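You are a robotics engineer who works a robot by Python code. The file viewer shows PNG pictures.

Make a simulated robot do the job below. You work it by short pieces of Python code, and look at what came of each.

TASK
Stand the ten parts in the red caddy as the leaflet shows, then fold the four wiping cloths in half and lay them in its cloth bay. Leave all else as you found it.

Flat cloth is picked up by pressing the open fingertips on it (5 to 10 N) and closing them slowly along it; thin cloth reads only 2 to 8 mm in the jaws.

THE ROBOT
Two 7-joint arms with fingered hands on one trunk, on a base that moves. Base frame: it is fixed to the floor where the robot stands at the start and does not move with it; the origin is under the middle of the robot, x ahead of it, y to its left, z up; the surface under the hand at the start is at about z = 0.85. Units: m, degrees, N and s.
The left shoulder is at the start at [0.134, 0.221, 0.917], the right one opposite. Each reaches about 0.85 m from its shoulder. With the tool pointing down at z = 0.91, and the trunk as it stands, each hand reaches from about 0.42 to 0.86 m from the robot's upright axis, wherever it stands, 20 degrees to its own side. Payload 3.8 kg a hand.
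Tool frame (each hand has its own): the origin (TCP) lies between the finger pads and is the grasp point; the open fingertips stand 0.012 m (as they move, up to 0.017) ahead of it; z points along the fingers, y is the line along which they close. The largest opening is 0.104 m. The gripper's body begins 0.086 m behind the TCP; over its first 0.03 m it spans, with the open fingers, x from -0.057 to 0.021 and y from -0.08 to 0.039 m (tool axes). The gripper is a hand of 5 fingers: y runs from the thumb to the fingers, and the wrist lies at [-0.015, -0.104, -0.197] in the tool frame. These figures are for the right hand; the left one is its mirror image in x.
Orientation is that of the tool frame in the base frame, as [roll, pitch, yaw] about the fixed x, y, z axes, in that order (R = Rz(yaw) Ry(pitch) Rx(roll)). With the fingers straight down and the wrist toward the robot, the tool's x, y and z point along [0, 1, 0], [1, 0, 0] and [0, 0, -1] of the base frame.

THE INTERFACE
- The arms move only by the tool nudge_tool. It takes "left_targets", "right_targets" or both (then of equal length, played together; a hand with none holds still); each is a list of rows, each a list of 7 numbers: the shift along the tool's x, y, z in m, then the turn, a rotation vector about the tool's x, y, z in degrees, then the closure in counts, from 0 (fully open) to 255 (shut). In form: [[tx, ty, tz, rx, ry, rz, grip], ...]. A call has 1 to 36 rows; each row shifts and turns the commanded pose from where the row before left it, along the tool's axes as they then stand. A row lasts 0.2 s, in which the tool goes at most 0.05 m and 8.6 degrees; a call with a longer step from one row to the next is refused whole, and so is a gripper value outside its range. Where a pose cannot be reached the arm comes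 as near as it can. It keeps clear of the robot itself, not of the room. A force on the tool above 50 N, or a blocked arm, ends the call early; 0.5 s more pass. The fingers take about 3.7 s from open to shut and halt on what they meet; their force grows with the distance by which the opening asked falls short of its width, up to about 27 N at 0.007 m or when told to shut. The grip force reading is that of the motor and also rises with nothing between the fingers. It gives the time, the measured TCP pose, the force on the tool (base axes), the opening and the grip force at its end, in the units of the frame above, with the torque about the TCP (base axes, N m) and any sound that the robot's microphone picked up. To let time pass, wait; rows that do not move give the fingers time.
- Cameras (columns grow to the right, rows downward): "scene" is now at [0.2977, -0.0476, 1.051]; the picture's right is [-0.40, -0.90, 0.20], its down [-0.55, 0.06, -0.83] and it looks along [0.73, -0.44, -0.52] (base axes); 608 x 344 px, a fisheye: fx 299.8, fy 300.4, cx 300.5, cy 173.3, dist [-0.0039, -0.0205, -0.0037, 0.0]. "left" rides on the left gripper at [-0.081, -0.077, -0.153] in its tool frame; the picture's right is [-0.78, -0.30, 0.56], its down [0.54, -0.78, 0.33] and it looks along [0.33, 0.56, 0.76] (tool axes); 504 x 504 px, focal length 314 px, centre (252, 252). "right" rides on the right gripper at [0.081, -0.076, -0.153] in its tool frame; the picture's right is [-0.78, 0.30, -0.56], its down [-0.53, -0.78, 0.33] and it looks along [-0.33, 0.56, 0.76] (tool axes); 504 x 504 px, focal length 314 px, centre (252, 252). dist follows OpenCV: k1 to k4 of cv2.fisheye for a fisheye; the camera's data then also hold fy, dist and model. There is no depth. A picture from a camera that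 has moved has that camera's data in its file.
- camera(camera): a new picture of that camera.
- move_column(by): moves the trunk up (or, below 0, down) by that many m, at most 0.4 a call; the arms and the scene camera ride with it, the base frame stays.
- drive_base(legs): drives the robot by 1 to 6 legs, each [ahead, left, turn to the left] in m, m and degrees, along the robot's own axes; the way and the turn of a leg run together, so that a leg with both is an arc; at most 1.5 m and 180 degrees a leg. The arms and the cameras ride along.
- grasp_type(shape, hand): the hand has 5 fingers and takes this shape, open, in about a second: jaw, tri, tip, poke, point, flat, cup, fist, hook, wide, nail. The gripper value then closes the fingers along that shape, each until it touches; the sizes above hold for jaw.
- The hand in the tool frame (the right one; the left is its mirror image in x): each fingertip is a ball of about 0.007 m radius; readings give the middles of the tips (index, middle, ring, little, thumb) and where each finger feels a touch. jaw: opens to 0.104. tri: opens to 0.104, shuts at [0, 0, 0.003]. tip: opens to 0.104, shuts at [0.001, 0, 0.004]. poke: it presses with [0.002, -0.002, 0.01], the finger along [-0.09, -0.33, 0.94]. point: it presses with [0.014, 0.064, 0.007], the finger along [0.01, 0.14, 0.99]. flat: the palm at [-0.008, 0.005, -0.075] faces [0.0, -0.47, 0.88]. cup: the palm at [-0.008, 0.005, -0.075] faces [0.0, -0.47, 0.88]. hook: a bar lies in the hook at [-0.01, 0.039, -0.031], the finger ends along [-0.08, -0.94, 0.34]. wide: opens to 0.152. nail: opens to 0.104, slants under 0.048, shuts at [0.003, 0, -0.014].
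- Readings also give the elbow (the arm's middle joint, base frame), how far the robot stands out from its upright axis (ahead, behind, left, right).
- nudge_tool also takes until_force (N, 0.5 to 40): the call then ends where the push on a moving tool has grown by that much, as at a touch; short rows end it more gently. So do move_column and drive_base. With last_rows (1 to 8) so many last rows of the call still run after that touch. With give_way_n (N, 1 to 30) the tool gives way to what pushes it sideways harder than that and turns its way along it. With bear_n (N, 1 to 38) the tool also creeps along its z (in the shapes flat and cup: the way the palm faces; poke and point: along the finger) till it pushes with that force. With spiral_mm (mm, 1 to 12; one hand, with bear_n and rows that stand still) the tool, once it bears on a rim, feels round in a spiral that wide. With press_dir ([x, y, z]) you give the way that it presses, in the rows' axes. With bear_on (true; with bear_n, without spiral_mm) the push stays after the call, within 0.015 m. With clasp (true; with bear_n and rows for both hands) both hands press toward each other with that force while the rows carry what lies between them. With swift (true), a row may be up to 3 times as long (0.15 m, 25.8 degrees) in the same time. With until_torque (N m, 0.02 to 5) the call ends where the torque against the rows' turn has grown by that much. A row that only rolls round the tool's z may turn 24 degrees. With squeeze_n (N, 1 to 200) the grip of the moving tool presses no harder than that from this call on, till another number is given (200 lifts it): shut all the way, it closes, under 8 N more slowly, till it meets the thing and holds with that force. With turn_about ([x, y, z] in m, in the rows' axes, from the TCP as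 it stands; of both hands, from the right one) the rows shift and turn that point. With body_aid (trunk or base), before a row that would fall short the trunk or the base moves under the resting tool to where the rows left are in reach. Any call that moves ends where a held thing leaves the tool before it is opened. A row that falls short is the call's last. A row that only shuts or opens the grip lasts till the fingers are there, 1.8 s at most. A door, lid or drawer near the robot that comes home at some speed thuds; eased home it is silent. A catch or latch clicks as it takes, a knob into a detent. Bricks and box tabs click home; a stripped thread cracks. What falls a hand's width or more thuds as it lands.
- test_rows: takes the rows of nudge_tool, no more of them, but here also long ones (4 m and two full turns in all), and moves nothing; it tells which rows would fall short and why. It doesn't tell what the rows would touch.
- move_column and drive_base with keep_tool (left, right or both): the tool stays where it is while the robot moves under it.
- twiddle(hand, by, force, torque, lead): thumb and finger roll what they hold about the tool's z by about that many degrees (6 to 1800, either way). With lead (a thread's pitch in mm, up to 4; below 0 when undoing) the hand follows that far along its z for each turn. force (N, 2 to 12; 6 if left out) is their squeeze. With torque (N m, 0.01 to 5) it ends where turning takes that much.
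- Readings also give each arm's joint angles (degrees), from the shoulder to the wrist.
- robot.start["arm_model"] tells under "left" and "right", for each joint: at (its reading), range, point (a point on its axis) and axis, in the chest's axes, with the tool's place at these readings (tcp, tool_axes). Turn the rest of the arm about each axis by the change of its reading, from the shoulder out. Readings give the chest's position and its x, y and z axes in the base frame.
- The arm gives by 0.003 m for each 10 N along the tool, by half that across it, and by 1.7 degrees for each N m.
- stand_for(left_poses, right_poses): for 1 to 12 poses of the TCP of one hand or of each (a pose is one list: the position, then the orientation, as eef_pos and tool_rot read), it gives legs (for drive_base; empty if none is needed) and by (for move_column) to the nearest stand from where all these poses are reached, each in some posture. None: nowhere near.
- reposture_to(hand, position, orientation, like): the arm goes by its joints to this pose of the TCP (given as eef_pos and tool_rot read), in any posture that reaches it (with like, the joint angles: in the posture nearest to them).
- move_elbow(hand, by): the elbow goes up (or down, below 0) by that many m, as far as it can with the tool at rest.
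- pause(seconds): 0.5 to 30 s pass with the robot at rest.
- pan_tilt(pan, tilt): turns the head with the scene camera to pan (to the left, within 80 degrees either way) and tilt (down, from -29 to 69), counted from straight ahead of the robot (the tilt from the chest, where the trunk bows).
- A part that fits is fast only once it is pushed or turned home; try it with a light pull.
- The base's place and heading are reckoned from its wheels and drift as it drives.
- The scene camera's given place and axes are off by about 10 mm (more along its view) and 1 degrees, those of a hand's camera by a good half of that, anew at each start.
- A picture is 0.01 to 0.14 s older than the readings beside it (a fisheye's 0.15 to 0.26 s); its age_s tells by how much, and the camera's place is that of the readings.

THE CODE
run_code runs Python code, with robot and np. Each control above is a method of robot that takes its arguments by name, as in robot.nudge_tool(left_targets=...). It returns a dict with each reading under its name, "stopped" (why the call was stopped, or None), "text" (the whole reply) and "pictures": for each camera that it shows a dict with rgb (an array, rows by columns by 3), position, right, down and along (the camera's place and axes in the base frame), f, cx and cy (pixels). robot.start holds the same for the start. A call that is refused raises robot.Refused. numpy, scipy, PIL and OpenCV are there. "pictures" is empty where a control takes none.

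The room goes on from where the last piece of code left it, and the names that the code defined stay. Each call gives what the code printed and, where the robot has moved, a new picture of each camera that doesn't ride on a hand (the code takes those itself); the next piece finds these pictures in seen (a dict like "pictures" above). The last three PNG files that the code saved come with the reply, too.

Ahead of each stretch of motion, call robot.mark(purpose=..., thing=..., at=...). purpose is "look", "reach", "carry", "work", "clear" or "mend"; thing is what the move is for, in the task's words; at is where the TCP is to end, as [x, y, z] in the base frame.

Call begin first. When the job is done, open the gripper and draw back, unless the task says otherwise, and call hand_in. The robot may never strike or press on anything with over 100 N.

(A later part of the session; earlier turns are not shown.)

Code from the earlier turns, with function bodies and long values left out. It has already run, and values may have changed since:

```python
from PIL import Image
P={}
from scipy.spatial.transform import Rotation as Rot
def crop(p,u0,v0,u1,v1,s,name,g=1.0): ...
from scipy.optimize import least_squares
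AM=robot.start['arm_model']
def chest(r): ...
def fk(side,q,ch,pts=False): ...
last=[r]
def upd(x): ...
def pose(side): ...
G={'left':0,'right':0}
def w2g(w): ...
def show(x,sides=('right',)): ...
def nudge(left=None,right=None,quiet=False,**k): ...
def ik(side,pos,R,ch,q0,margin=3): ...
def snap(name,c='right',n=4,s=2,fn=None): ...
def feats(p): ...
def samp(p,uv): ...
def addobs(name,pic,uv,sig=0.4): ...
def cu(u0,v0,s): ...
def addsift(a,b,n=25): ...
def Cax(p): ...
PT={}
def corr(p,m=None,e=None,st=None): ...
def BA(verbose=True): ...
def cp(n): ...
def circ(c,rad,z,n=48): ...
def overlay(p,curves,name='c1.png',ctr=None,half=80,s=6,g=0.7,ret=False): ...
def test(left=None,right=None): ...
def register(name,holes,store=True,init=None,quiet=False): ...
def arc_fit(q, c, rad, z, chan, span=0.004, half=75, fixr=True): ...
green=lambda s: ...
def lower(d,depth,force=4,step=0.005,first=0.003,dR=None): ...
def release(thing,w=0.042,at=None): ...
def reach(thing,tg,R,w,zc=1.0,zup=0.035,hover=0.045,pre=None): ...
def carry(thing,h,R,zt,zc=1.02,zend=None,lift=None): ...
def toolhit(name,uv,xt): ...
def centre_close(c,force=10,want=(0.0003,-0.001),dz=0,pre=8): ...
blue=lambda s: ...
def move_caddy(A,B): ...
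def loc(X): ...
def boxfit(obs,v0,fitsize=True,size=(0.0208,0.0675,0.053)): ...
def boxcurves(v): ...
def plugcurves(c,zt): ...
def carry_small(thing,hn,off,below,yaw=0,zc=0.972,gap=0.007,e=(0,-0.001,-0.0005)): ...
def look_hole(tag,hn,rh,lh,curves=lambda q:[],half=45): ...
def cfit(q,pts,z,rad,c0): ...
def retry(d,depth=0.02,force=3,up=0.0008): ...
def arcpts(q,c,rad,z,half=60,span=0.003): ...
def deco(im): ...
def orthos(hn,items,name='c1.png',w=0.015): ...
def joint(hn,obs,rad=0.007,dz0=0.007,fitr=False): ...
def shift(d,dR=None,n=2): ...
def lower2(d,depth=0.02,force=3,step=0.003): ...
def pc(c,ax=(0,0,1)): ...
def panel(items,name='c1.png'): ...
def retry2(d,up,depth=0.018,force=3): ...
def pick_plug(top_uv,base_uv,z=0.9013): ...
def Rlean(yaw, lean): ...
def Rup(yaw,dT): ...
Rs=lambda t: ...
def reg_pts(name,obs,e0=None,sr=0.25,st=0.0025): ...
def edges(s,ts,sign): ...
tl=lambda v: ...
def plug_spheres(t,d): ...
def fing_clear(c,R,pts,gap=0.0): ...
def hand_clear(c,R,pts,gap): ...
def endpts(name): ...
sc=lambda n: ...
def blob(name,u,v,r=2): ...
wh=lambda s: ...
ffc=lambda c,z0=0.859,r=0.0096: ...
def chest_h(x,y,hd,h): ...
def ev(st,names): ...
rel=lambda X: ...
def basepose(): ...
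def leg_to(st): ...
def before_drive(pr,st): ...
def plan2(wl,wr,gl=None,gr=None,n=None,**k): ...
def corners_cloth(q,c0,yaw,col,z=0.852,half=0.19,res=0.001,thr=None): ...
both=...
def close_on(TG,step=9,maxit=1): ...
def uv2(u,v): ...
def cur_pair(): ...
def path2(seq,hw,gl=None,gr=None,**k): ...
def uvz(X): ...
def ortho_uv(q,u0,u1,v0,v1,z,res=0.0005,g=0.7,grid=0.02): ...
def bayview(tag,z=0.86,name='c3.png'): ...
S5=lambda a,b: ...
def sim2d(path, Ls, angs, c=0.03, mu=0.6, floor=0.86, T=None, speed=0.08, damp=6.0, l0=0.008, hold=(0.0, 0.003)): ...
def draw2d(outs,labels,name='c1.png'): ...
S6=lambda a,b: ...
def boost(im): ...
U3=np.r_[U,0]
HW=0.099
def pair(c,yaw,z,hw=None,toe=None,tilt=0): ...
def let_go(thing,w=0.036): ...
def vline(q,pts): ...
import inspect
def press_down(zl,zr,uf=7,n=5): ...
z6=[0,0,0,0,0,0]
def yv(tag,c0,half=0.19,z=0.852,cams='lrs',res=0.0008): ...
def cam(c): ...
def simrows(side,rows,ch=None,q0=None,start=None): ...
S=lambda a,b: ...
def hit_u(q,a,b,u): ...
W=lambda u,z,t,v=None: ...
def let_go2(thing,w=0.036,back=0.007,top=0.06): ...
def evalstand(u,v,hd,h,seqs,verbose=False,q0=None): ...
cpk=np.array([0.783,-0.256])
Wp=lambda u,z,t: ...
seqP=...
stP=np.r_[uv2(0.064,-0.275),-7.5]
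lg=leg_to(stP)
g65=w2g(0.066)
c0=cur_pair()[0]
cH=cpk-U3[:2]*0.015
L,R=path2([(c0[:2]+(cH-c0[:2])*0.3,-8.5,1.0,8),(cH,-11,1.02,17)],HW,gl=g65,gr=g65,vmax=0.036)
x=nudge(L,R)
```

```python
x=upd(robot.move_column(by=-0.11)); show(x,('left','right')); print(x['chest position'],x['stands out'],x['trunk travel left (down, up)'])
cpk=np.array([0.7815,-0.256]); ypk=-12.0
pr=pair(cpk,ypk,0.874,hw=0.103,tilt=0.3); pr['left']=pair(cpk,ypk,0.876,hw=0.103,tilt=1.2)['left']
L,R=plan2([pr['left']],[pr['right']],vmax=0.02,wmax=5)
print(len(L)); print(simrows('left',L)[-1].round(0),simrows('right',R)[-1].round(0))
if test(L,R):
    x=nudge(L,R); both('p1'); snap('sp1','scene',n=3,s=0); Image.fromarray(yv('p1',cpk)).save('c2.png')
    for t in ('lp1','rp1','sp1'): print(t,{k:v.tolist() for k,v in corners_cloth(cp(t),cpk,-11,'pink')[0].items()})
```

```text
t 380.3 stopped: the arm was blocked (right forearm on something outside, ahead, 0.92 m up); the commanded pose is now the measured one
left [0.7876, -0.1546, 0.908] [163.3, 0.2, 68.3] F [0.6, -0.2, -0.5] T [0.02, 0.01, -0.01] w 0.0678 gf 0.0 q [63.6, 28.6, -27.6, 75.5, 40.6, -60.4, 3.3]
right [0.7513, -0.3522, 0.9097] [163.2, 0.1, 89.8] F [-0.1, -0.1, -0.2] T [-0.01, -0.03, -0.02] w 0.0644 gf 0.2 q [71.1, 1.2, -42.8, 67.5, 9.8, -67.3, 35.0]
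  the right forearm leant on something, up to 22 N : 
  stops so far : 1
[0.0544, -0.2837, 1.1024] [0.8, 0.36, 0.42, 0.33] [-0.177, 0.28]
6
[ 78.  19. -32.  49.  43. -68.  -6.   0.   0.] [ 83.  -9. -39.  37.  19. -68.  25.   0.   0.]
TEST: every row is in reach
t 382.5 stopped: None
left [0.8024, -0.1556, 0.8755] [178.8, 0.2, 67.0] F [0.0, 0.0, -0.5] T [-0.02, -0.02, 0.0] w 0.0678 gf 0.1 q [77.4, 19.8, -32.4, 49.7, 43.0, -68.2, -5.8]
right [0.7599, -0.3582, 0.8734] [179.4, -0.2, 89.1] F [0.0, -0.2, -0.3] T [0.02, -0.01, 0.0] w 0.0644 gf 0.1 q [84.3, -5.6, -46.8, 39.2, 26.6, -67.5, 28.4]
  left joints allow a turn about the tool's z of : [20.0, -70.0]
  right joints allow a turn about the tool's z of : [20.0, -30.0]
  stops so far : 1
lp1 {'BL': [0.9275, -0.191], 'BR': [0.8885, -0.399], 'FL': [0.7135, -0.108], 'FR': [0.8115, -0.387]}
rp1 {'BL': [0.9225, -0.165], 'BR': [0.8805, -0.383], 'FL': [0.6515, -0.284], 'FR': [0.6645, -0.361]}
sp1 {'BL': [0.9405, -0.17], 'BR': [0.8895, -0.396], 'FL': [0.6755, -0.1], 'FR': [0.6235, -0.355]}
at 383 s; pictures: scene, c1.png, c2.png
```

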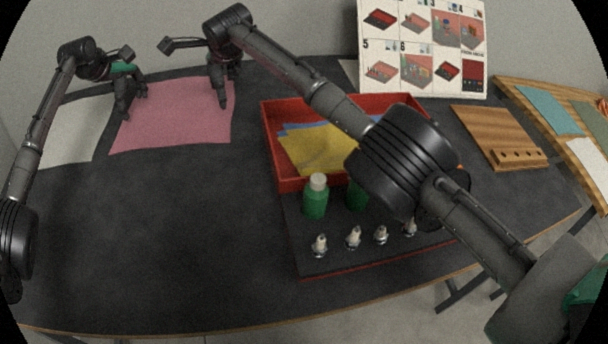

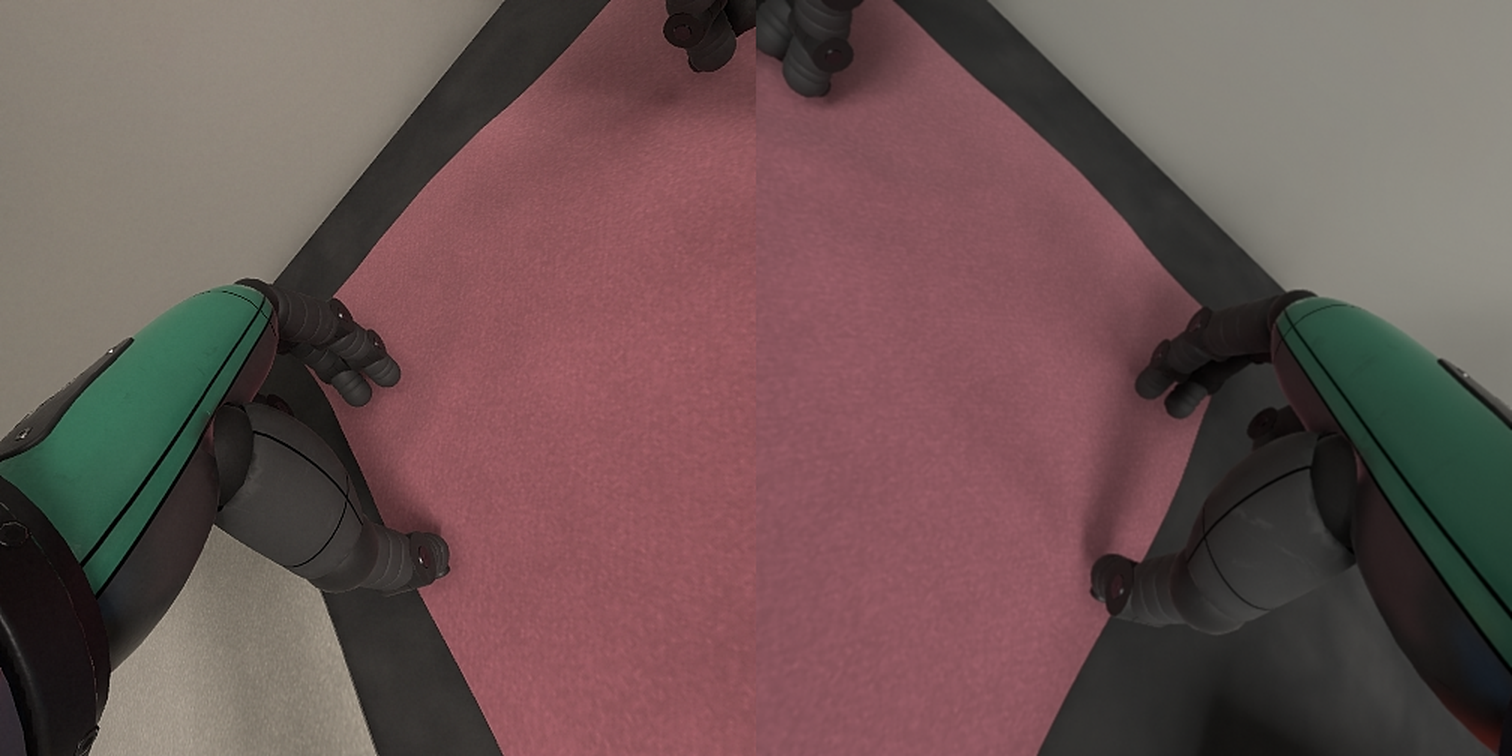

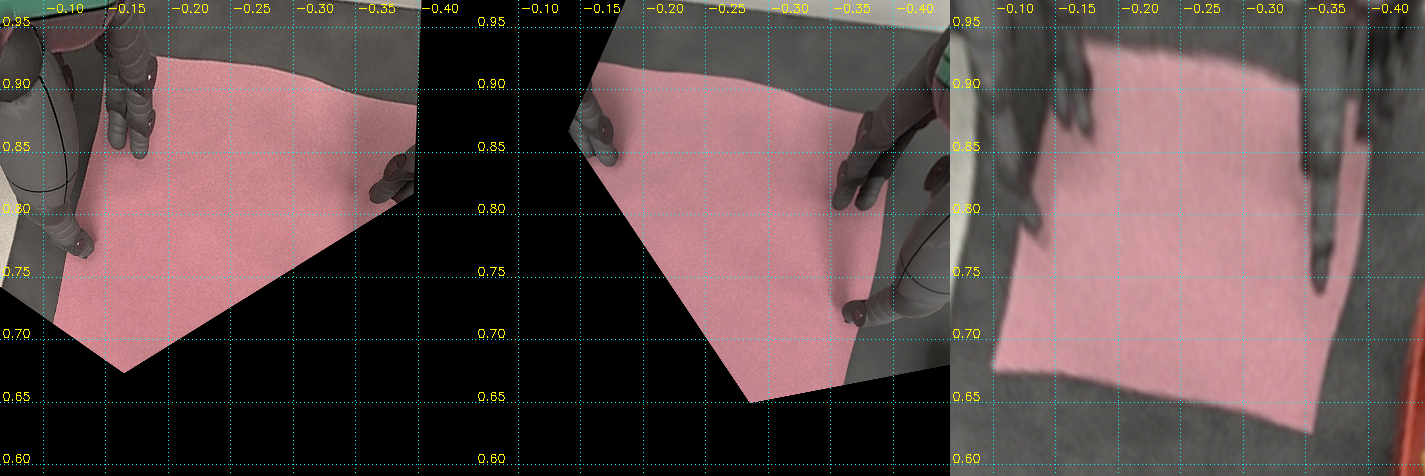

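```python
x=last[0]
print(uvz(np.array(x['right_elbow'])).round(3),uvz(np.array(x['left_elbow'])).round(3))
snap('sp1','scene',n=6,s=0); crop(P['sp1'],260,80,520,300,5,'c1.png',g=0.7); crop(P['sy16'],220,130,440,310,5,'c2.png',g=0.7)
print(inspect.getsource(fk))
print({k:uvz(np.array(v)).round(3) for k,v in PT.items() if np.size(v)==3})
```

```text
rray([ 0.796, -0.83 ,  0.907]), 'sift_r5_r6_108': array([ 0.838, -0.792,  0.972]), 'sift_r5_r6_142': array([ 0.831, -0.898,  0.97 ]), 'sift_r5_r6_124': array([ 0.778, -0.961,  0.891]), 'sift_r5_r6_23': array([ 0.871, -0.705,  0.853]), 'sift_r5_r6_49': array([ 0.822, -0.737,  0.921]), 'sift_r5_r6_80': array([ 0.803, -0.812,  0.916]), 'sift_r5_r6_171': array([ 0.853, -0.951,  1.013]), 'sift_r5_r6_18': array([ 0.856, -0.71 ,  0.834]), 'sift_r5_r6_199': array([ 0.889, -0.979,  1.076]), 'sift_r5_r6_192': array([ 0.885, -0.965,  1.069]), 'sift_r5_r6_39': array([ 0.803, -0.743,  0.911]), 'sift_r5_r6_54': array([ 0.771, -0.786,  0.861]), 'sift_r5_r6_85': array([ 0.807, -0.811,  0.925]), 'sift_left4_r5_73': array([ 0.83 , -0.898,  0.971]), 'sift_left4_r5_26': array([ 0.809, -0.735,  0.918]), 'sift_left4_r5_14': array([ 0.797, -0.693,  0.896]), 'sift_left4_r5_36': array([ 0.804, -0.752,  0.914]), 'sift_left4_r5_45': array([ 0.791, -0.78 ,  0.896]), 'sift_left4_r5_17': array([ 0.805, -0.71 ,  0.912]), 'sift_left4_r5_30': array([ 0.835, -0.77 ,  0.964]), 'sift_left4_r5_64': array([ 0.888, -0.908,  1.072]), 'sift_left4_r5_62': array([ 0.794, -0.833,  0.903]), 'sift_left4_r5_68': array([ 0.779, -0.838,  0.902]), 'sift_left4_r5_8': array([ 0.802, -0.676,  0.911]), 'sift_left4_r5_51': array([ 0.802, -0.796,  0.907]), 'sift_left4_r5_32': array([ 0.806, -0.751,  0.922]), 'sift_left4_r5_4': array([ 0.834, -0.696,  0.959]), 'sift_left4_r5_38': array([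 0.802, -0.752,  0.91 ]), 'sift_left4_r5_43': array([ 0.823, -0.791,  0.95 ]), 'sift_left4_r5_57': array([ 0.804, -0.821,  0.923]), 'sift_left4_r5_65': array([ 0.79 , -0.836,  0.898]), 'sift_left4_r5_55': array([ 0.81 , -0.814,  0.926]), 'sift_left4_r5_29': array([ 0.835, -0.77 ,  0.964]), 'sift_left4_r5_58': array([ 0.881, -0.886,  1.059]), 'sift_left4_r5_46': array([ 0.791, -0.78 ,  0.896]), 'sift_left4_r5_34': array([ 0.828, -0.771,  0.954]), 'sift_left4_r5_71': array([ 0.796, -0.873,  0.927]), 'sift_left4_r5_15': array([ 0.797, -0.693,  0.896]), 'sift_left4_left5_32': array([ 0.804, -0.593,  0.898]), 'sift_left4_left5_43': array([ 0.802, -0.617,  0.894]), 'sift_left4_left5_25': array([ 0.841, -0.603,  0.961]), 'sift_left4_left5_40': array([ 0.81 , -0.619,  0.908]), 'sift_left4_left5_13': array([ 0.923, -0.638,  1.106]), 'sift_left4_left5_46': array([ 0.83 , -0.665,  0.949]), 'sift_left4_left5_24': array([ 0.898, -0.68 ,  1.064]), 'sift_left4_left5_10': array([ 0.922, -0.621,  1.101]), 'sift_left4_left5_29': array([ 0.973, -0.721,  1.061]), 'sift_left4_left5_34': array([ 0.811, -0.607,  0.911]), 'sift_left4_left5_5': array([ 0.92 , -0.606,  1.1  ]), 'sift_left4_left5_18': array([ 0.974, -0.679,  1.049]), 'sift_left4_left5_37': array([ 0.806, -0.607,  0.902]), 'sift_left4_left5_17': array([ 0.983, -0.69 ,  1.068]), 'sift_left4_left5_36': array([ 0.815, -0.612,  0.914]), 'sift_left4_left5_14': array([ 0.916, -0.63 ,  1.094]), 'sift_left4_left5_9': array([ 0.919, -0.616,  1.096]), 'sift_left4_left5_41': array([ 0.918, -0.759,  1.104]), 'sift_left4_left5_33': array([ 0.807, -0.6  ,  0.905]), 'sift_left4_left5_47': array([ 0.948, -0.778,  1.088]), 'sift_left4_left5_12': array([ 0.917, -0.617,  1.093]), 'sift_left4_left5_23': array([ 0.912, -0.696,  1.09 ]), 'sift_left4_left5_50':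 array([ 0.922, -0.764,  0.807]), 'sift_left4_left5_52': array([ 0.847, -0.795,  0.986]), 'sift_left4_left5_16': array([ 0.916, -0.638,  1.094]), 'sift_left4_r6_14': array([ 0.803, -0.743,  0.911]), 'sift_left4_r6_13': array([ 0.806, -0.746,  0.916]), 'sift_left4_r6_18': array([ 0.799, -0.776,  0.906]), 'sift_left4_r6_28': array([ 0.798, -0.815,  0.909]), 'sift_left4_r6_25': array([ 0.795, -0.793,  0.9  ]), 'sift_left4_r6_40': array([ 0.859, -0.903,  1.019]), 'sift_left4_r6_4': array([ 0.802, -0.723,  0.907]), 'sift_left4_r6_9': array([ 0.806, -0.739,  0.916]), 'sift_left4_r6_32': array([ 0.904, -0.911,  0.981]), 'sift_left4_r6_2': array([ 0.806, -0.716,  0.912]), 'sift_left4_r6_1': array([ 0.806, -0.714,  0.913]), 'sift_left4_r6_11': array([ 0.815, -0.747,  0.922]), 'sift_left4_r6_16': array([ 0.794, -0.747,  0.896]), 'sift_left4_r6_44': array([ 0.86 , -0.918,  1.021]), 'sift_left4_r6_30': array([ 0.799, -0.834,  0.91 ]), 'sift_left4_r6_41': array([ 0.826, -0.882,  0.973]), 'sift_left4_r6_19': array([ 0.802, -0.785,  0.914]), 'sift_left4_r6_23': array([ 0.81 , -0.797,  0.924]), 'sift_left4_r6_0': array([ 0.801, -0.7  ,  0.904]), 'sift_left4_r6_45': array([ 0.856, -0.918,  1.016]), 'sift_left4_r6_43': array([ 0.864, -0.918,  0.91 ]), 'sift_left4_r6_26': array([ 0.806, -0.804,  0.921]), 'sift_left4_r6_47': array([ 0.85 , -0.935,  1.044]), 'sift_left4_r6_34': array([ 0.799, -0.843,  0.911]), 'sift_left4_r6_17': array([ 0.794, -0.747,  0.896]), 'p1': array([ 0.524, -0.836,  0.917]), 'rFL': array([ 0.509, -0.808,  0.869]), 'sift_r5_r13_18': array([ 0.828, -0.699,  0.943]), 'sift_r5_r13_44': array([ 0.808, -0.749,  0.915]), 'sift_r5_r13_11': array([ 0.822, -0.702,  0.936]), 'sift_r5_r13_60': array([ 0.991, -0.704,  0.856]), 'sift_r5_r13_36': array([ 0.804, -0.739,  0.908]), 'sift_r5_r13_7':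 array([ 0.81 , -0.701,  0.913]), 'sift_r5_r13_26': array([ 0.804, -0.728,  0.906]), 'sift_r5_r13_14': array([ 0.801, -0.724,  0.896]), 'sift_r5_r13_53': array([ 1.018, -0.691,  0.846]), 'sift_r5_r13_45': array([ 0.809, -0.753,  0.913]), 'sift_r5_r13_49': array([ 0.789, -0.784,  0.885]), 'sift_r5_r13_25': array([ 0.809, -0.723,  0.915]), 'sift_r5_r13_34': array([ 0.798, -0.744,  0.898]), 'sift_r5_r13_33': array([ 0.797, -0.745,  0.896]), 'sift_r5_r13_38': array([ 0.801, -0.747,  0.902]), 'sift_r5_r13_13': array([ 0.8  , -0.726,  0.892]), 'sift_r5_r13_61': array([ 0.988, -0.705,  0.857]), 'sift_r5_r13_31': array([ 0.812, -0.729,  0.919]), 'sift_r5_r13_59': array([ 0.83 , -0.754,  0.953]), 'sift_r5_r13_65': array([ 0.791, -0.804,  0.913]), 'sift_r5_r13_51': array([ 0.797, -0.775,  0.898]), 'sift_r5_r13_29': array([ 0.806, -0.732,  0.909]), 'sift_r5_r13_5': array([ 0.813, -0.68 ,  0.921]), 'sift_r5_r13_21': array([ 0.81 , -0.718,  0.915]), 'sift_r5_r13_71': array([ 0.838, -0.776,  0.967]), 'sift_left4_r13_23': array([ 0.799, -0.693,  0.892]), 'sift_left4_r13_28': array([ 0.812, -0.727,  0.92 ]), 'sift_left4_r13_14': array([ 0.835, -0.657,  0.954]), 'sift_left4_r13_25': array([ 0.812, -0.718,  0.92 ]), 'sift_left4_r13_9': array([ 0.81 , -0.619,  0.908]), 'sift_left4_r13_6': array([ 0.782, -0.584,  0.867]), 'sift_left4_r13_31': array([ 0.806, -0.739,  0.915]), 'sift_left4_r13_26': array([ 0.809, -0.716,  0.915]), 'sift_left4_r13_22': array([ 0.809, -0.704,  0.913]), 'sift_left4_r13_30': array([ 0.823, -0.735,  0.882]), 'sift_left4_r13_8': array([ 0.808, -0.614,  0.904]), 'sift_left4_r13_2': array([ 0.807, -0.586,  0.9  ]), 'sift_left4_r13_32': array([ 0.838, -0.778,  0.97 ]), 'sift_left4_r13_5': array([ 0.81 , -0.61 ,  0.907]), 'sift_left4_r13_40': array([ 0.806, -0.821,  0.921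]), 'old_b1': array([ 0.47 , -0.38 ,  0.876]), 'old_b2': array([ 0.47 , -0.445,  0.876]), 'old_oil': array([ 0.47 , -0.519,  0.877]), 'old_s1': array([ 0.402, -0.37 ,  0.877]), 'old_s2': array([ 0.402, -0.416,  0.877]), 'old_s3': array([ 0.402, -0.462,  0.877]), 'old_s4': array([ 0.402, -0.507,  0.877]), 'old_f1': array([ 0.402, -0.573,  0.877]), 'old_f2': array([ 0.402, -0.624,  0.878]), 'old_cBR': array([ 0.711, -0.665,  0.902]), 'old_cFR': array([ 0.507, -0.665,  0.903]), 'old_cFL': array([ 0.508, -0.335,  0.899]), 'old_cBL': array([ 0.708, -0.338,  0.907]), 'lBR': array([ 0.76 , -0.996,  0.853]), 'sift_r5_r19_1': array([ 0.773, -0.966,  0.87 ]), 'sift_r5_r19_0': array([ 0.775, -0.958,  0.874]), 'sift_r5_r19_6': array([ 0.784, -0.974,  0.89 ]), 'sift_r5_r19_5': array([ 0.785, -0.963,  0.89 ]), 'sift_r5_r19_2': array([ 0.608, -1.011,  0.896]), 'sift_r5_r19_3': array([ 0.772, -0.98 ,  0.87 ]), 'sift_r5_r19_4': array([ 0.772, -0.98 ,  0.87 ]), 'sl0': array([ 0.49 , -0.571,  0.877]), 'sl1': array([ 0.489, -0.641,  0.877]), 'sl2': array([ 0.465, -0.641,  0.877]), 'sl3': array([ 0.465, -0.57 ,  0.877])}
at 383 s; pictures: c1.png, c2.png
```

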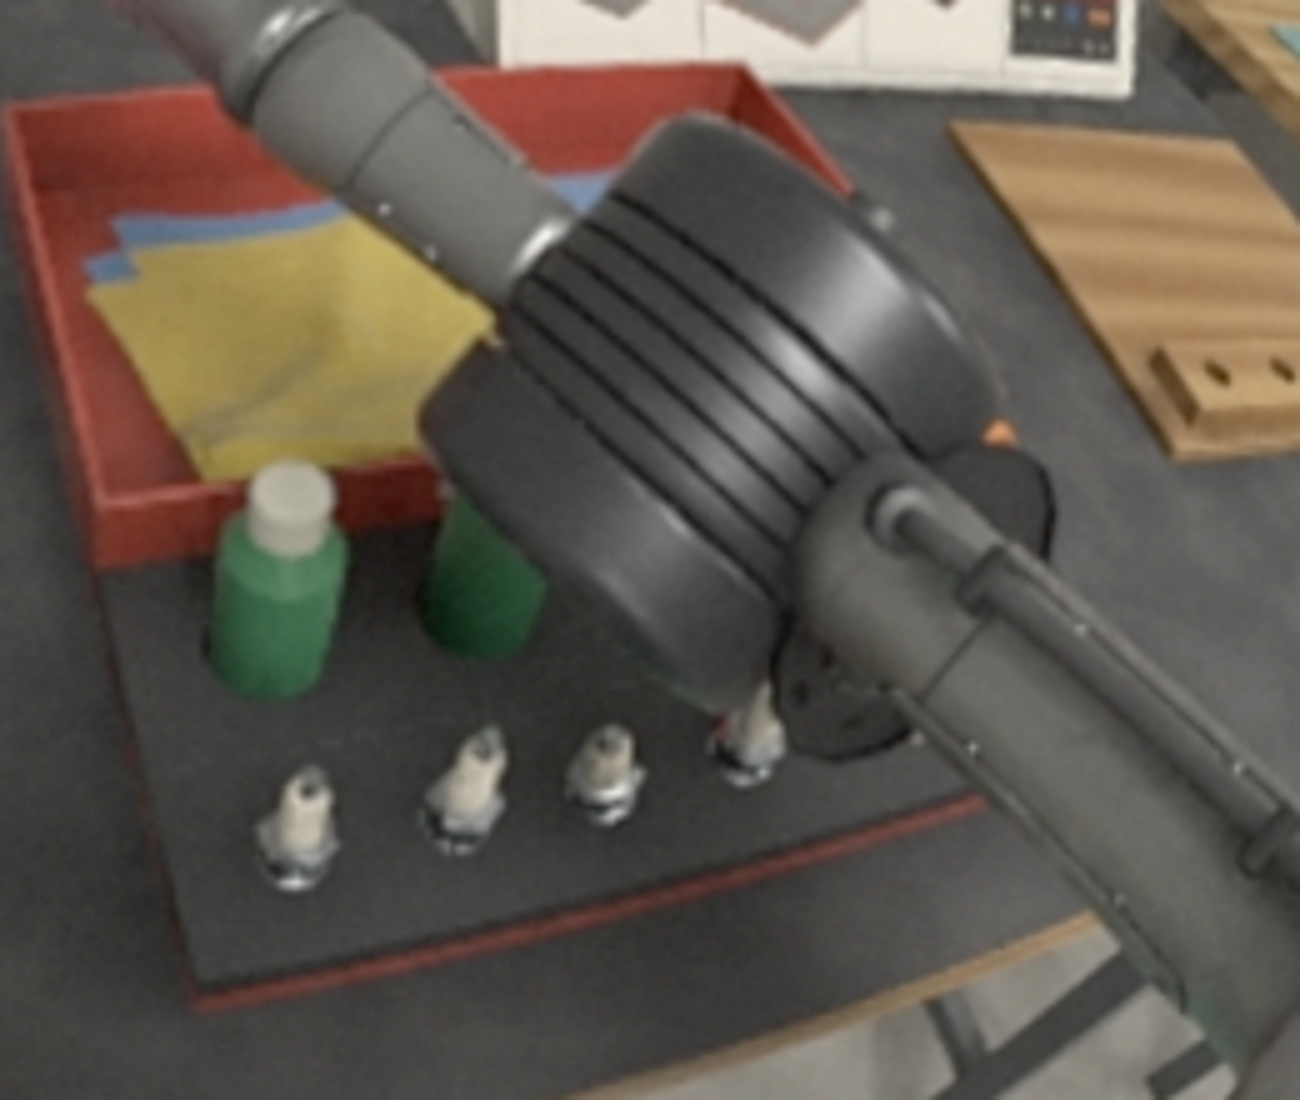

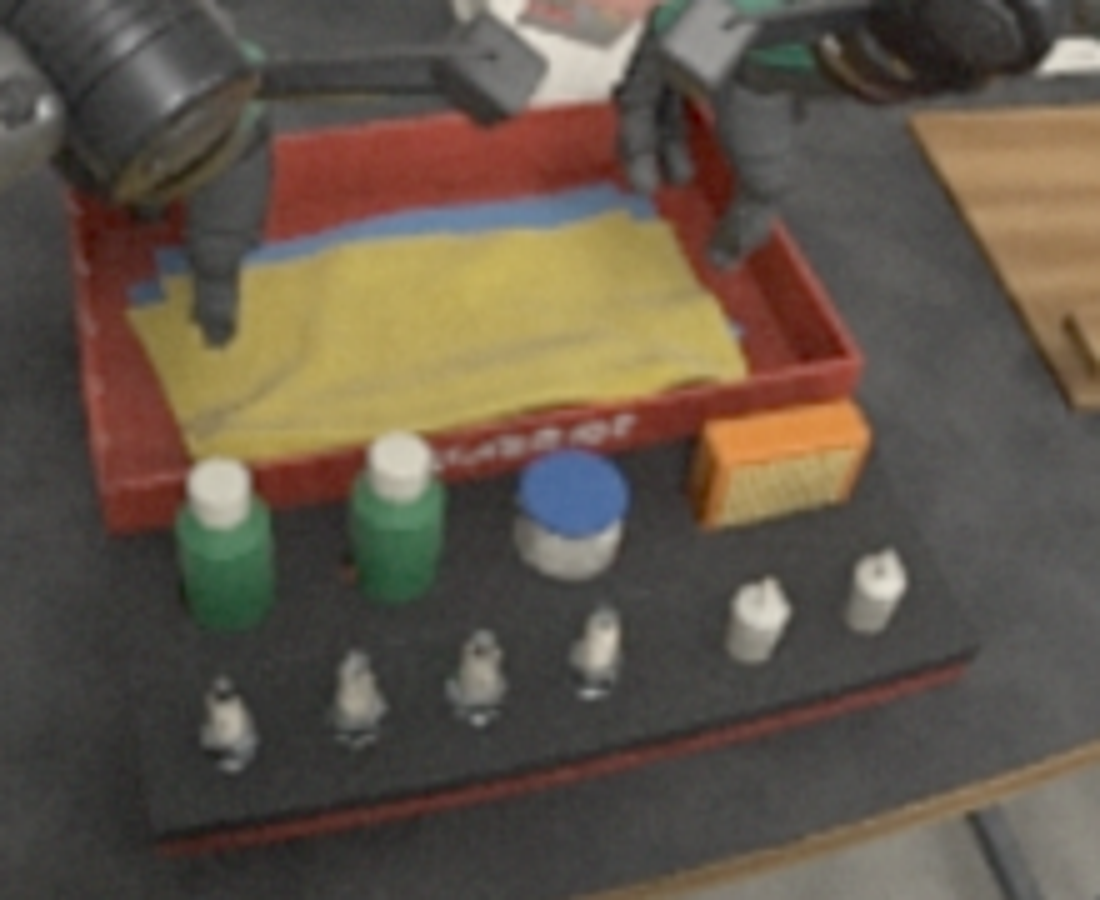

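```python
x=last[0]
print(uvz(np.array(x['right_elbow'])).round(3),uvz(np.array(x['left_elbow'])).round(3))
print(AM['right']['point'],AM['right']['axis'],AM['right']['at'])
```

```text
[ 0.412 -0.445  1.027] [0.395 0.031 1.001]
[[0.0396, -0.152, 0.0002], [0.0396, -0.221, 0.0002], [0.0132, -0.3014, -0.0224], [-0.0449, -0.4981, -0.0471], [-0.028, -0.5185, 0.0587], [0.0223, -0.5014, 0.2753], [0.0714, -0.5016, 0.2507]] [[-0.0001, -1.0, 0.0001], [-0.6502, 0.0001, 0.7597], [-0.3011, -0.9182, -0.2575], [-0.9463, 0.2543, 0.1996], [0.2255, 0.0769, 0.9712], [0.0316, -0.9969, 0.0716], [0.8942, -0.0038, -0.4476]] [-49.46, 66.66, 129.92, 112.87, 105.61, -103.49, 4.81]
at 383 s; pictures: none, as the robot has not moved
```

```python
ch=chest(last[0])
def elb(side,q,ch=None): return uvz(fk(side,q,chest(last[0]) if ch is None else ch,True)[2][3])
print(elb('right',last[0]['right_joint angles']).round(3),elb('right',[71.1,1.2,-42.8,67.5,9.8,-67.3,35.0]).round(3))
def elb_ik(side,pos,R,ch,q0,zel):
    rg=np.array(AM[side]['range'])+[3,-3]
    def f(q):
        p,Rq,pts=fk(side,q,ch,True)
        return np.r_[(p-pos)*100,Rot.from_matrix(Rq@R.T).as_rotvec()*20,(pts[3][2]-zel)*30,(q-q0)*0.001]
    return least_squares(f,np.clip(q0,rg[:,0]+.5,rg[:,1]-.5),bounds=(rg[:,0],rg[:,1])).x
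seq=[pair(cpk,-12,0.858,hw=0.103,tilt=0.5),pair(cpk-U3[:2]*0.026,-12,0.858,tilt=0.5),pair(cpk-U3[:2]*0.028,-11,0.92,tilt=5),pair(cpk-U3[:2]*0.035,-9,1.0,tilt=16),pair(uv2(0.77,-0.33),-7.5,1.03,tilt=24),Wp(0.768,1.03,26),Wp(0.768,1.0,26),Wp(0.70,0.97,24),Wp(0.625,0.92,11),Wp(0.585,0.895,3),Wp(0.58,0.965,3)]
for s,up in (('right',0),('right',0.05),('left',0)):
    q=np.array(last[0][s+'_joint angles'])
    if up: q=elb_ik(s,*pose(s),ch,q,last[0][s+'_elbow'][2]+up)
    print(s,up,q.round(0),elb(s,q).round(3))
    for pr in seq:
        q,e,a=ik(s,*pr[s],ch,q); print('  ',uvz(pr[s][0]).round(3),q.round(0),round(e*1000,1),elb(s,q).round(3))
```

```text
[ 0.412 -0.445  1.027] [ 0.393 -0.481  0.964]
right 0 [ 84.  -6. -47.  39.  27. -68.  28.] [ 0.412 -0.445  1.027]
   [ 0.8   -0.254  0.858] [ 84.  -6. -47.  37.  26. -66.  29.] 0.0 [ 0.41  -0.441  1.024]
   [ 0.774 -0.25   0.858] [ 78.  -2. -48.  52.  24. -72.  33.] 0.0 [ 0.405 -0.464  0.997]
   [ 0.774 -0.251  0.92 ] [ 81.   1. -47.  60.  24. -76.  33.] 0.0 [ 0.41  -0.476  1.008]
   [ 0.771 -0.251  1.   ] [ 82.   5. -46.  73.  22. -77.  35.] 0.0 [ 0.412 -0.499  1.013]
   [ 0.77  -0.429  1.03 ] [ 72.  29. -33.  91.  33. -70.  22.] 0.0 [ 0.37  -0.623  0.983]
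   [ 0.768 -0.596  1.03 ] [ 64.  44. -19.  87.  51. -63.   3.] 0.0 [ 0.32  -0.69   0.984]
   [ 0.768 -0.596  1.   ] [ 60.  44. -19.  88.  51. -59.   3.] 0.0 [ 0.31  -0.692  0.971]
   [ 0.7   -0.596  0.97 ] [ 43.  53. -11. 104.  52. -60.  10.] 0.0 [ 0.25  -0.724  0.955]
   [ 0.625 -0.596  0.92 ] [ 31.  60.  -6. 114.  57. -68.  15.] 0.0 [ 0.208 -0.747  0.965]
   [ 0.585 -0.596  0.895] [ 26.  64.  -4. 118.  60. -73.  17.] 0.0 [ 0.192 -0.756  0.974]
   [ 0.58  -0.596  0.965] [ 38.  65.  -5. 118.  66. -83.  18.] 0.0 [ 0.213 -0.758  0.994]
right 0.05 [ 98.   0. -87.  39.  63. -58.  39.] [ 0.422 -0.466  1.077]
   [ 0.8   -0.254  0.858] [ 97.  -1. -87.  37.  62. -57.  39.] 0.0 [ 0.421 -0.461  1.07 ]
   [ 0.774 -0.25   0.858] [ 97.   6. -89.  52.  59. -60.  48.] 0.0 [ 0.423 -0.494  1.07 ]
   [ 0.774 -0.251  0.92 ] [102.   9. -87.  60.  58. -62.  50.] 0.0 [ 0.423 -0.514  1.095]
   [ 0.771 -0.251  1.   ] [107.  16. -86.  73.  51. -62.  56.] 0.0 [ 0.418 -0.548  1.121]
   [ 0.77  -0.429  1.03 ] [106.  46. -83.  91.  53. -51.  46.] 0.0 [ 0.352 -0.686  1.112]
   [ 0.768 -0.596  1.03 ] [103.  64. -80.  87.  73. -39.  19.] 0.0 [ 0.286 -0.744  1.102]
   [ 0.768 -0.596  1.   ] [100.  65. -82.  88.  70. -36.  21.] 0.0 [ 0.283 -0.746  1.094]
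   [ 0.7   -0.596  0.97 ] [ 97.  76. -83. 104.  64. -36.  30.] 0.0 [ 0.228 -0.772  1.09 ]
   [ 0.625 -0.596  0.92 ] [ 96.  83. -84. 114.  69. -46.  28.] 0.0 [ 0.194 -0.782  1.091]
   [ 0.585 -0.596  0.895] [ 96.  85. -85. 118.  72. -53.  27.] 0.0 [ 0.183 -0.784  1.091]
   [ 0.58  -0.596  0.965] [102.  85. -80. 118.  79. -63.  25.] 0.0 [ 0.183 -0.784  1.1  ]
left 0 [ 77.  20. -32.  50.  43. -68.  -6.] [0.395 0.031 1.001]
   [ 0.816 -0.049  0.858] [ 77.  19. -33.  47.  43. -67.  -7.] 0.0 [0.395 0.027 0.998]
   [ 0.79  -0.053  0.858] [ 71.  23. -32.  61.  42. -70.  -1.] 0.0 [0.378 0.049 0.975]
   [ 0.786 -0.053  0.92 ] [ 72.  26. -30.  69.  42. -74.   2.] 0.0 [0.376 0.062 0.983]
   [ 0.776 -0.053  1.   ] [ 71.  30. -26.  83.  40. -74.   9.] 0.0 [0.365 0.082 0.982]
   [ 0.77  -0.231  1.03 ] [ 74.  13. -37.  86.  20. -74.  28.] 0.0 [ 0.396 -0.005  0.981]
   [ 0.768 -0.398  1.03 ] [ 82.  -9. -46.  65.   7. -70.  40.] 0.0 [ 0.405 -0.12   1.019]
   [ 0.768 -0.398  1.   ] [ 79.  -8. -48.  66.   5. -68.  42.] 0.0 [ 0.401 -0.115  1.002]
   [ 0.7   -0.398  0.97 ] [ 70.  -4. -51.  85.   2. -79.  45.] 0.0 [ 0.387 -0.094  0.958]
   [ 0.625 -0.398  0.92 ] [ 65.  -4. -53.  93.   7. -92.  46.] 0.0 [ 0.372 -0.095  0.933]
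   [ 0.585 -0.398  0.895] [ 62.  -5. -53.  95.  10. -99.  47.] 0.0 [ 0.362 -0.1    0.922]
   [ 0.58  -0.398  0.965] [  69.   -8.  -48.   95.   13. -107.   45.] 0.0 [ 0.38  -0.117  0.955]
at 383 s; pictures: none, as the robot has not moved
```

```python
robot.mark(purpose='mend',thing='right elbow clear of the parts in the caddy',at=pose('right')[0].tolist())
x=upd(robot.move_elbow(hand='right',by=0.035)); show(x); print(uvz(np.array(x['right_elbow'])))
T0={s:np.array(x[s+'_torque']) for s in ('left','right')}; F0={s:np.array(x[s+'_ft_force']) for s in ('left','right')}
def load(x=None):
    x=last[0] if x is None else x
    for s in ('left','right'):
        p,R_=pose(s); F=np.array(x[s+'_ft_force'])-F0[s]; T=np.array(x[s+'_torque'])-T0[s]
        T=T-np.cross([0,0,-0.011],[F[0],F[1],0]); fz=max(F[2],0.3); r=np.array([-T[1],T[0],0])/fz; ry=r@R_[:,1]
        tips=np.array(x[s+'_fingertips']); half=(tips[0,1]-tips[4,1])/2
        print(s,'Fz %.1f'%F[2],'thumb share %.2f'%((half-ry)/(2*half)),'z',p[2],'rot',x[s+'_tool_rot'])
robot.mark(purpose='reach',thing='pink wiping cloth',at=pair(cpk,ypk,0.862,hw=0.103)['right'][0].tolist())
x=press_down(0.8612,0.8592,uf=9); load()
```

```text
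t 383.6 stopped: None
right [0.7605, -0.3585, 0.8729] [179.6, -0.2, 89.0] F [0.1, -0.1, -0.2] T [0.01, 0.0, -0.01] w 0.0644 gf 0.1 q [93.9, -0.8, -74.9, 38.4, 52.4, -61.5, 36.2]
  stops so far : 1
[ 0.421  -0.4632  1.061 ]
t 384.9 stopped: None
left [0.8027, -0.1563, 0.8649] [178.8, 0.2, 67.0] F [0.0, 0.3, 4.9] T [0.04, 0.09, 0.0] w 0.0672 gf 0.1 q [76.8, 19.4, -32.4, 49.0, 42.9, -67.1, -6.1]
right [0.7594, -0.3582, 0.861] [179.7, -0.3, 89.1] F [0.7, 0.2, 2.1] T [0.01, 0.08, 0.0] w 0.0644 gf 0.1 q [92.7, -0.9, -74.9, 38.1, 51.6, -60.5, 36.3]
  left joints allow a turn about the tool's z of : [20.0, -70.0]
  right joints allow a turn about the tool's z of : [20.0, -30.0]
  stops so far : 1
left {'left_fingertips': [[-0.0089, 0.0402, 0.0042], [0.0086, 0.0402, 0.0039], [0.0251, -0.0079, -0.0542], [0.0377, -0.0088, -0.0622], [0.0016, -0.0416, 0.0021]]}
right {'right_fingertips': [[0.0086, 0.0393, 0.0032], [-0.0084, 0.0402, 0.0034], [-0.0253, -0.0069, -0.0549], [-0.0364, -0.0089, -0.0619], [0.0003, -0.0405, 0.0027]]}
left Fz 5.2 thumb share 0.83 z 0.8649 rot [178.8, 0.2, 67.0]
right Fz 2.3 thumb share 0.97 z 0.861 rot [179.7, -0.3, 89.1]
at 385 s; pictures: scene
```

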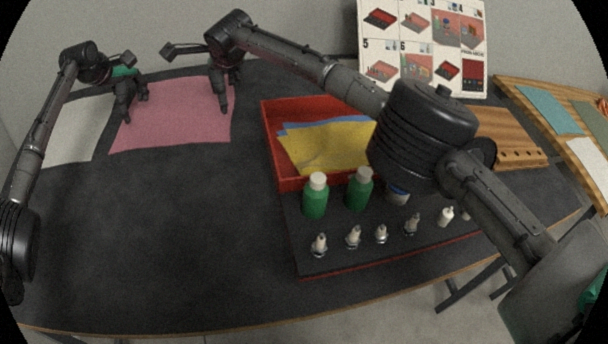

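```python
x=nudge([[0,0,0.0009,0.08,0,0,G['left']]]*2,[[0,0,0.0016,0.03,0,0,G['right']]]*2); load()
```

```text
t 385.8 stopped: None
left [0.8028, -0.1562, 0.8645] [178.9, 0.1, 66.9] F [-0.3, 0.5, 6.8] T [0.06, 0.12, -0.08] w 0.0655 gf 0.1 q [77.0, 19.2, -32.4, 48.3, 42.9, -66.8, -6.6]
right [0.7592, -0.3583, 0.8607] [179.7, -0.3, 89.1] F [1.3, 0.3, 6.4] T [-0.02, 0.18, 0.01] w 0.0644 gf 0.1 q [92.7, -1.3, -74.7, 37.3, 51.7, -60.3, 35.8]
  left joints allow a turn about the tool's z of : [20.0, -70.0]
  right joints allow a turn about the tool's z of : [20.0, -30.0]
  stops so far : 1
left Fz 7.1 thumb share 0.79 z 0.8645 rot [178.9, 0.1, 66.9]
right Fz 6.6 thumb share 0.87 z 0.8607 rot [179.7, -0.3, 89.1]
at 386 s; pictures: scene
```

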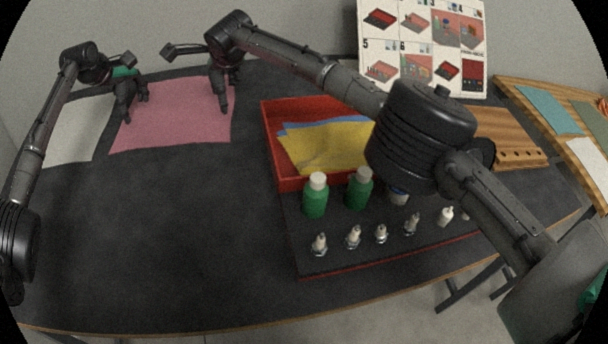

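```python
x=nudge([[0,0,0.0007,0.2,0,0,G['left']]]*2,[[0,0,0.0009,0.24,0,0,G['right']]]*2); load()
```

```text
t 386.7 stopped: None
left [0.8022, -0.1562, 0.8638] [179.1, -0.1, 66.5] F [0.2, 0.7, 8.4] T [0.05, 0.05, -0.1] w 0.0652 gf 0.0 q [77.2, 19.1, -32.5, 47.8, 43.0, -66.9, -7.1]
right [0.7594, -0.3589, 0.8604] [-180.0, 0.2, 89.1] F [1.6, 0.1, 8.0] T [0.0, 0.08, -0.04] w 0.0647 gf 0.0 q [92.9, -2.0, -74.7, 36.0, 51.8, -60.4, 35.1]
  left joints allow a turn about the tool's z of : [20.0, -70.0]
  right joints allow a turn about the tool's z of : [20.0, -30.0]
  stops so far : 1
left Fz 8.7 thumb share 0.65 z 0.8638 rot [179.1, -0.1, 66.5]
right Fz 8.2 thumb share 0.65 z 0.8604 rot [-180.0, 0.2, 89.1]
at 387 s; pictures: scene
```

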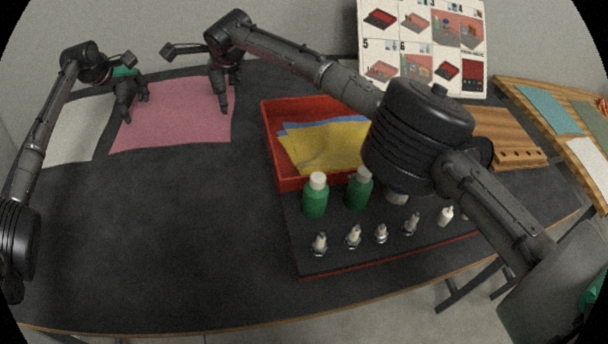

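```python
def gather(yaw,du=0.026,dv=0.004,n=12,sq=14):
    u=np.array([np.cos(np.radians(yaw)),np.sin(np.radians(yaw)),0]); v=np.array([-u[1],u[0],0]); rw={}
    for s,sg in (('left',-1),('right',1)):
        p0,R0=pose(s); d=R0.T@((-du*u+sg*dv*v)/n)
        rw[s]=[[float(d[0]),float(d[1]),float(d[2]),0,0,0,255]]*n+[z6+[255]]*2
    return nudge(rw['left'],rw['right'],squeeze_n=sq)
robot.mark(purpose='work',thing='pink wiping cloth',at=(pose('right')[0]+[-0.026,0.009,0]).tolist())
x=gather(ypk)
for s in ('left','right'): print(x[s+'_fingertips'],uvz(np.array(x[s+'_elbow'])).round(3))
both('p2'); snap('sp2','scene',n=3,s=0); Image.fromarray(np.vstack([yv('p1',cpk),yv('p2',cpk)])).save('c2.png')
```

```text
t 390.0 stopped: None
left [0.7746, -0.154, 0.8653] [179.2, -0.1, 66.7] F [-2.4, 3.5, 10.7] T [0.1, 0.16, -0.03] w 0.0182 gf 0.0 q [71.2, 23.6, -31.8, 61.2, 42.5, -71.2, -1.8]
right [0.7335, -0.3517, 0.8611] [-180.0, 0.3, 89.1] F [0.4, -4.0, 7.9] T [-0.06, 0.02, 0.05] w 0.0451 gf 0.1 q [91.0, 4.4, -75.6, 50.9, 48.9, -65.2, 42.7]
  left_mean force : [-0.91, 3.16, 9.41]
  left_touch : [None, None, None, None, [0.0014, -0.0169, 0.0123]]
  right_mean force : [1.17, -4.28, 8.53]
  left joints allow a turn about the tool's z of : [40.0, -80.0]
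  right joints allow a turn about the tool's z of : [40.0, -50.0]
  stops so far : 1
[[-0.009, 0.0253, 0.0034], [0.0086, 0.0253, 0.0033], [0.0251, -0.0079, -0.0542], [0.0377, -0.0088, -0.0622], [0.0039, -0.013, 0.0044]] [0.378 0.05  0.975]
[[0.0082, 0.033, 0.0038], [-0.0089, 0.0477, 0.0047], [-0.0253, -0.0069, -0.0549], [-0.0364, -0.0089, -0.0619], [-0.0046, -0.016, 0.0013]] [ 0.421 -0.489  1.046]
at 390 s; pictures: scene, c1.png, c2.png
```

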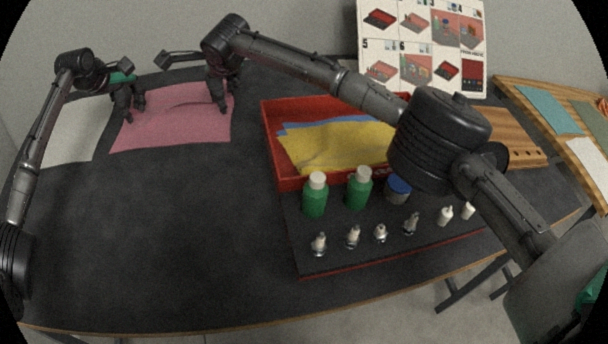

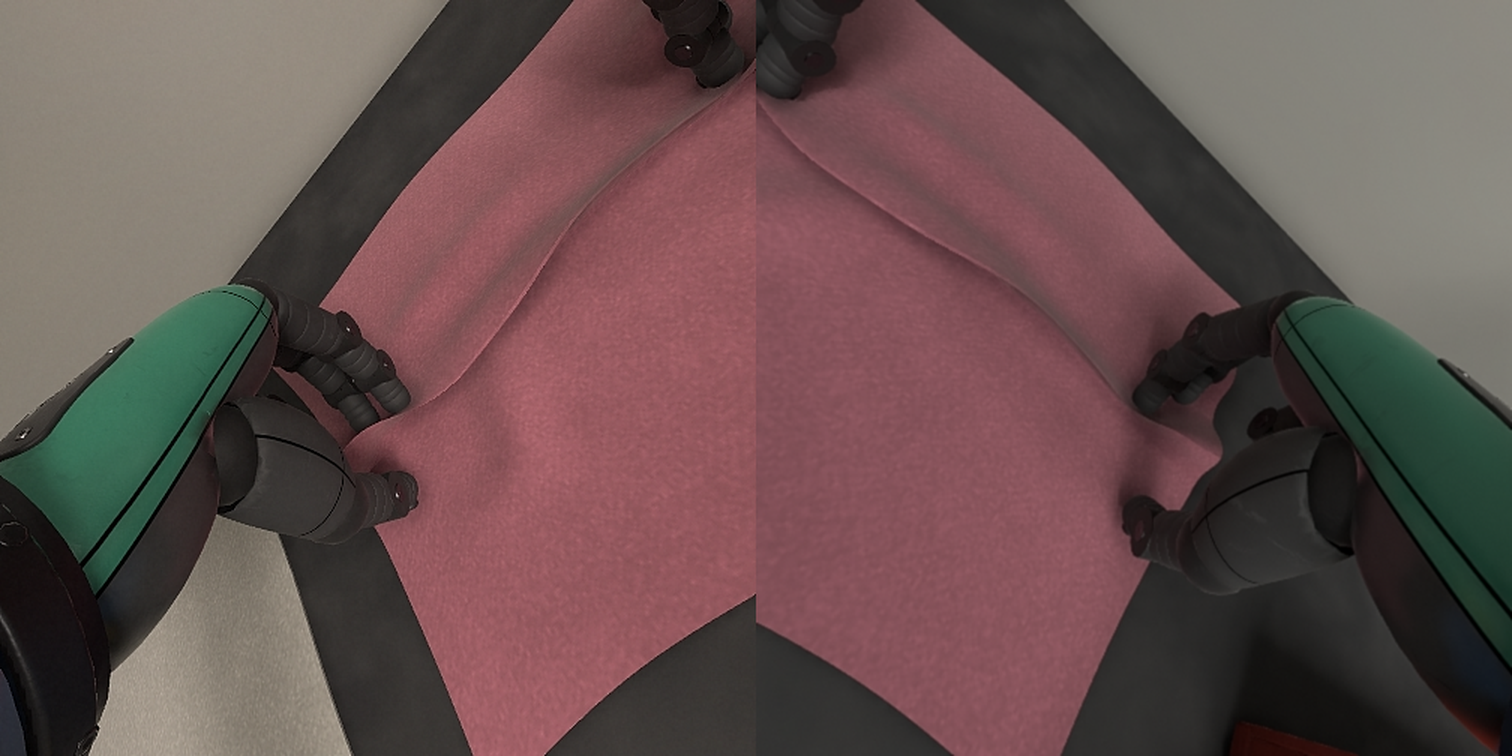

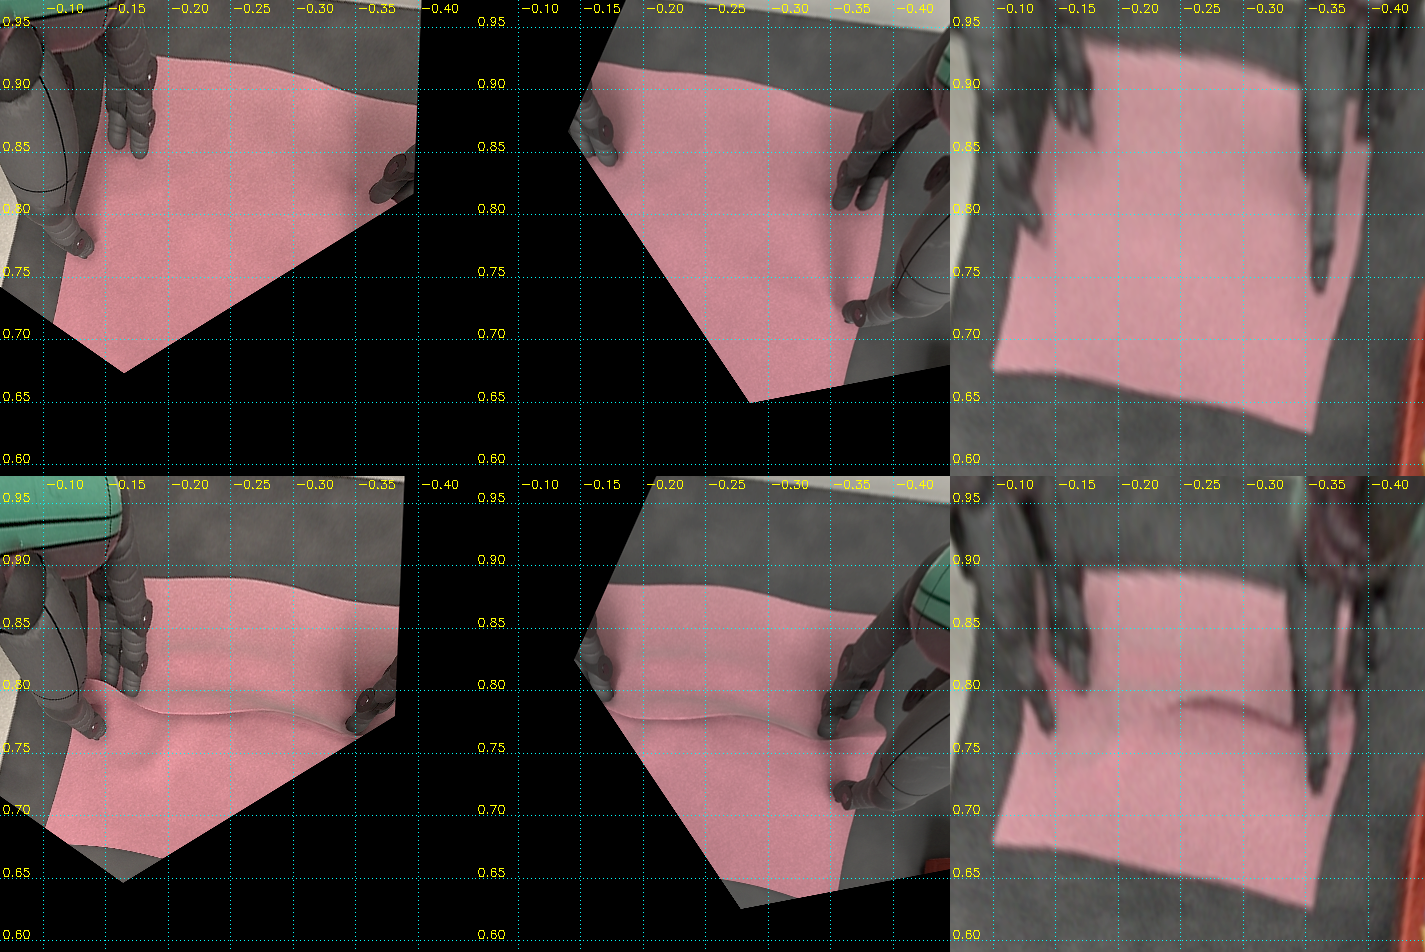

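```python
x=nudge([[0,0,-0.0022,0,0,0,255]]*2+[z6+[255]]*2,[[0,0,-0.0016,0,0,0,255]]*2+[z6+[255]]*2,squeeze_n=14)
for s in ('left','right'): print(x[s+'_fingertips'])
both('p3'); snap('sp3','scene',n=3,s=0); Image.fromarray(np.vstack([yv('p2',cpk),yv('p3',cpk)])).save('c2.png')
```

```text
t 391.4 stopped: None
left [0.7763, -0.1556, 0.8644] [179.2, 0.1, 66.8] F [1.4, -1.2, 2.3] T [-0.08, -0.12, 0.0] w 0.005 gf 13.5 q [71.1, 23.5, -31.7, 61.3, 42.5, -71.1, -1.6]
right [0.7357, -0.3503, 0.8615] [179.7, 0.1, 89.1] F [1.2, -0.7, 5.8] T [0.02, -0.11, -0.04] w 0.0316 gf 0.0 q [91.1, 4.4, -75.6, 51.2, 48.6, -65.1, 43.1]
  left_mean force : [1.1, -0.87, 2.2]
  right_mean force : [2.19, -0.84, 4.72]
  left joints allow a turn about the tool's z of : [40.0, -80.0]
  right joints allow a turn about the tool's z of : [40.0, -50.0]
  stops so far : 1
[[-0.0095, 0.0191, 0.0039], [0.0088, 0.0193, 0.0028], [0.025, -0.0075, -0.0622], [0.0361, -0.0067, -0.0682], [-0.0018, 0.0058, 0.0013]]
[[0.0079, 0.0228, 0.0041], [-0.0086, 0.0409, 0.0037], [-0.0252, -0.0069, -0.0566], [-0.0364, -0.0089, -0.0619], [-0.0006, -0.0124, 0.0033]]
at 391 s; pictures: scene, c1.png, c2.png
```

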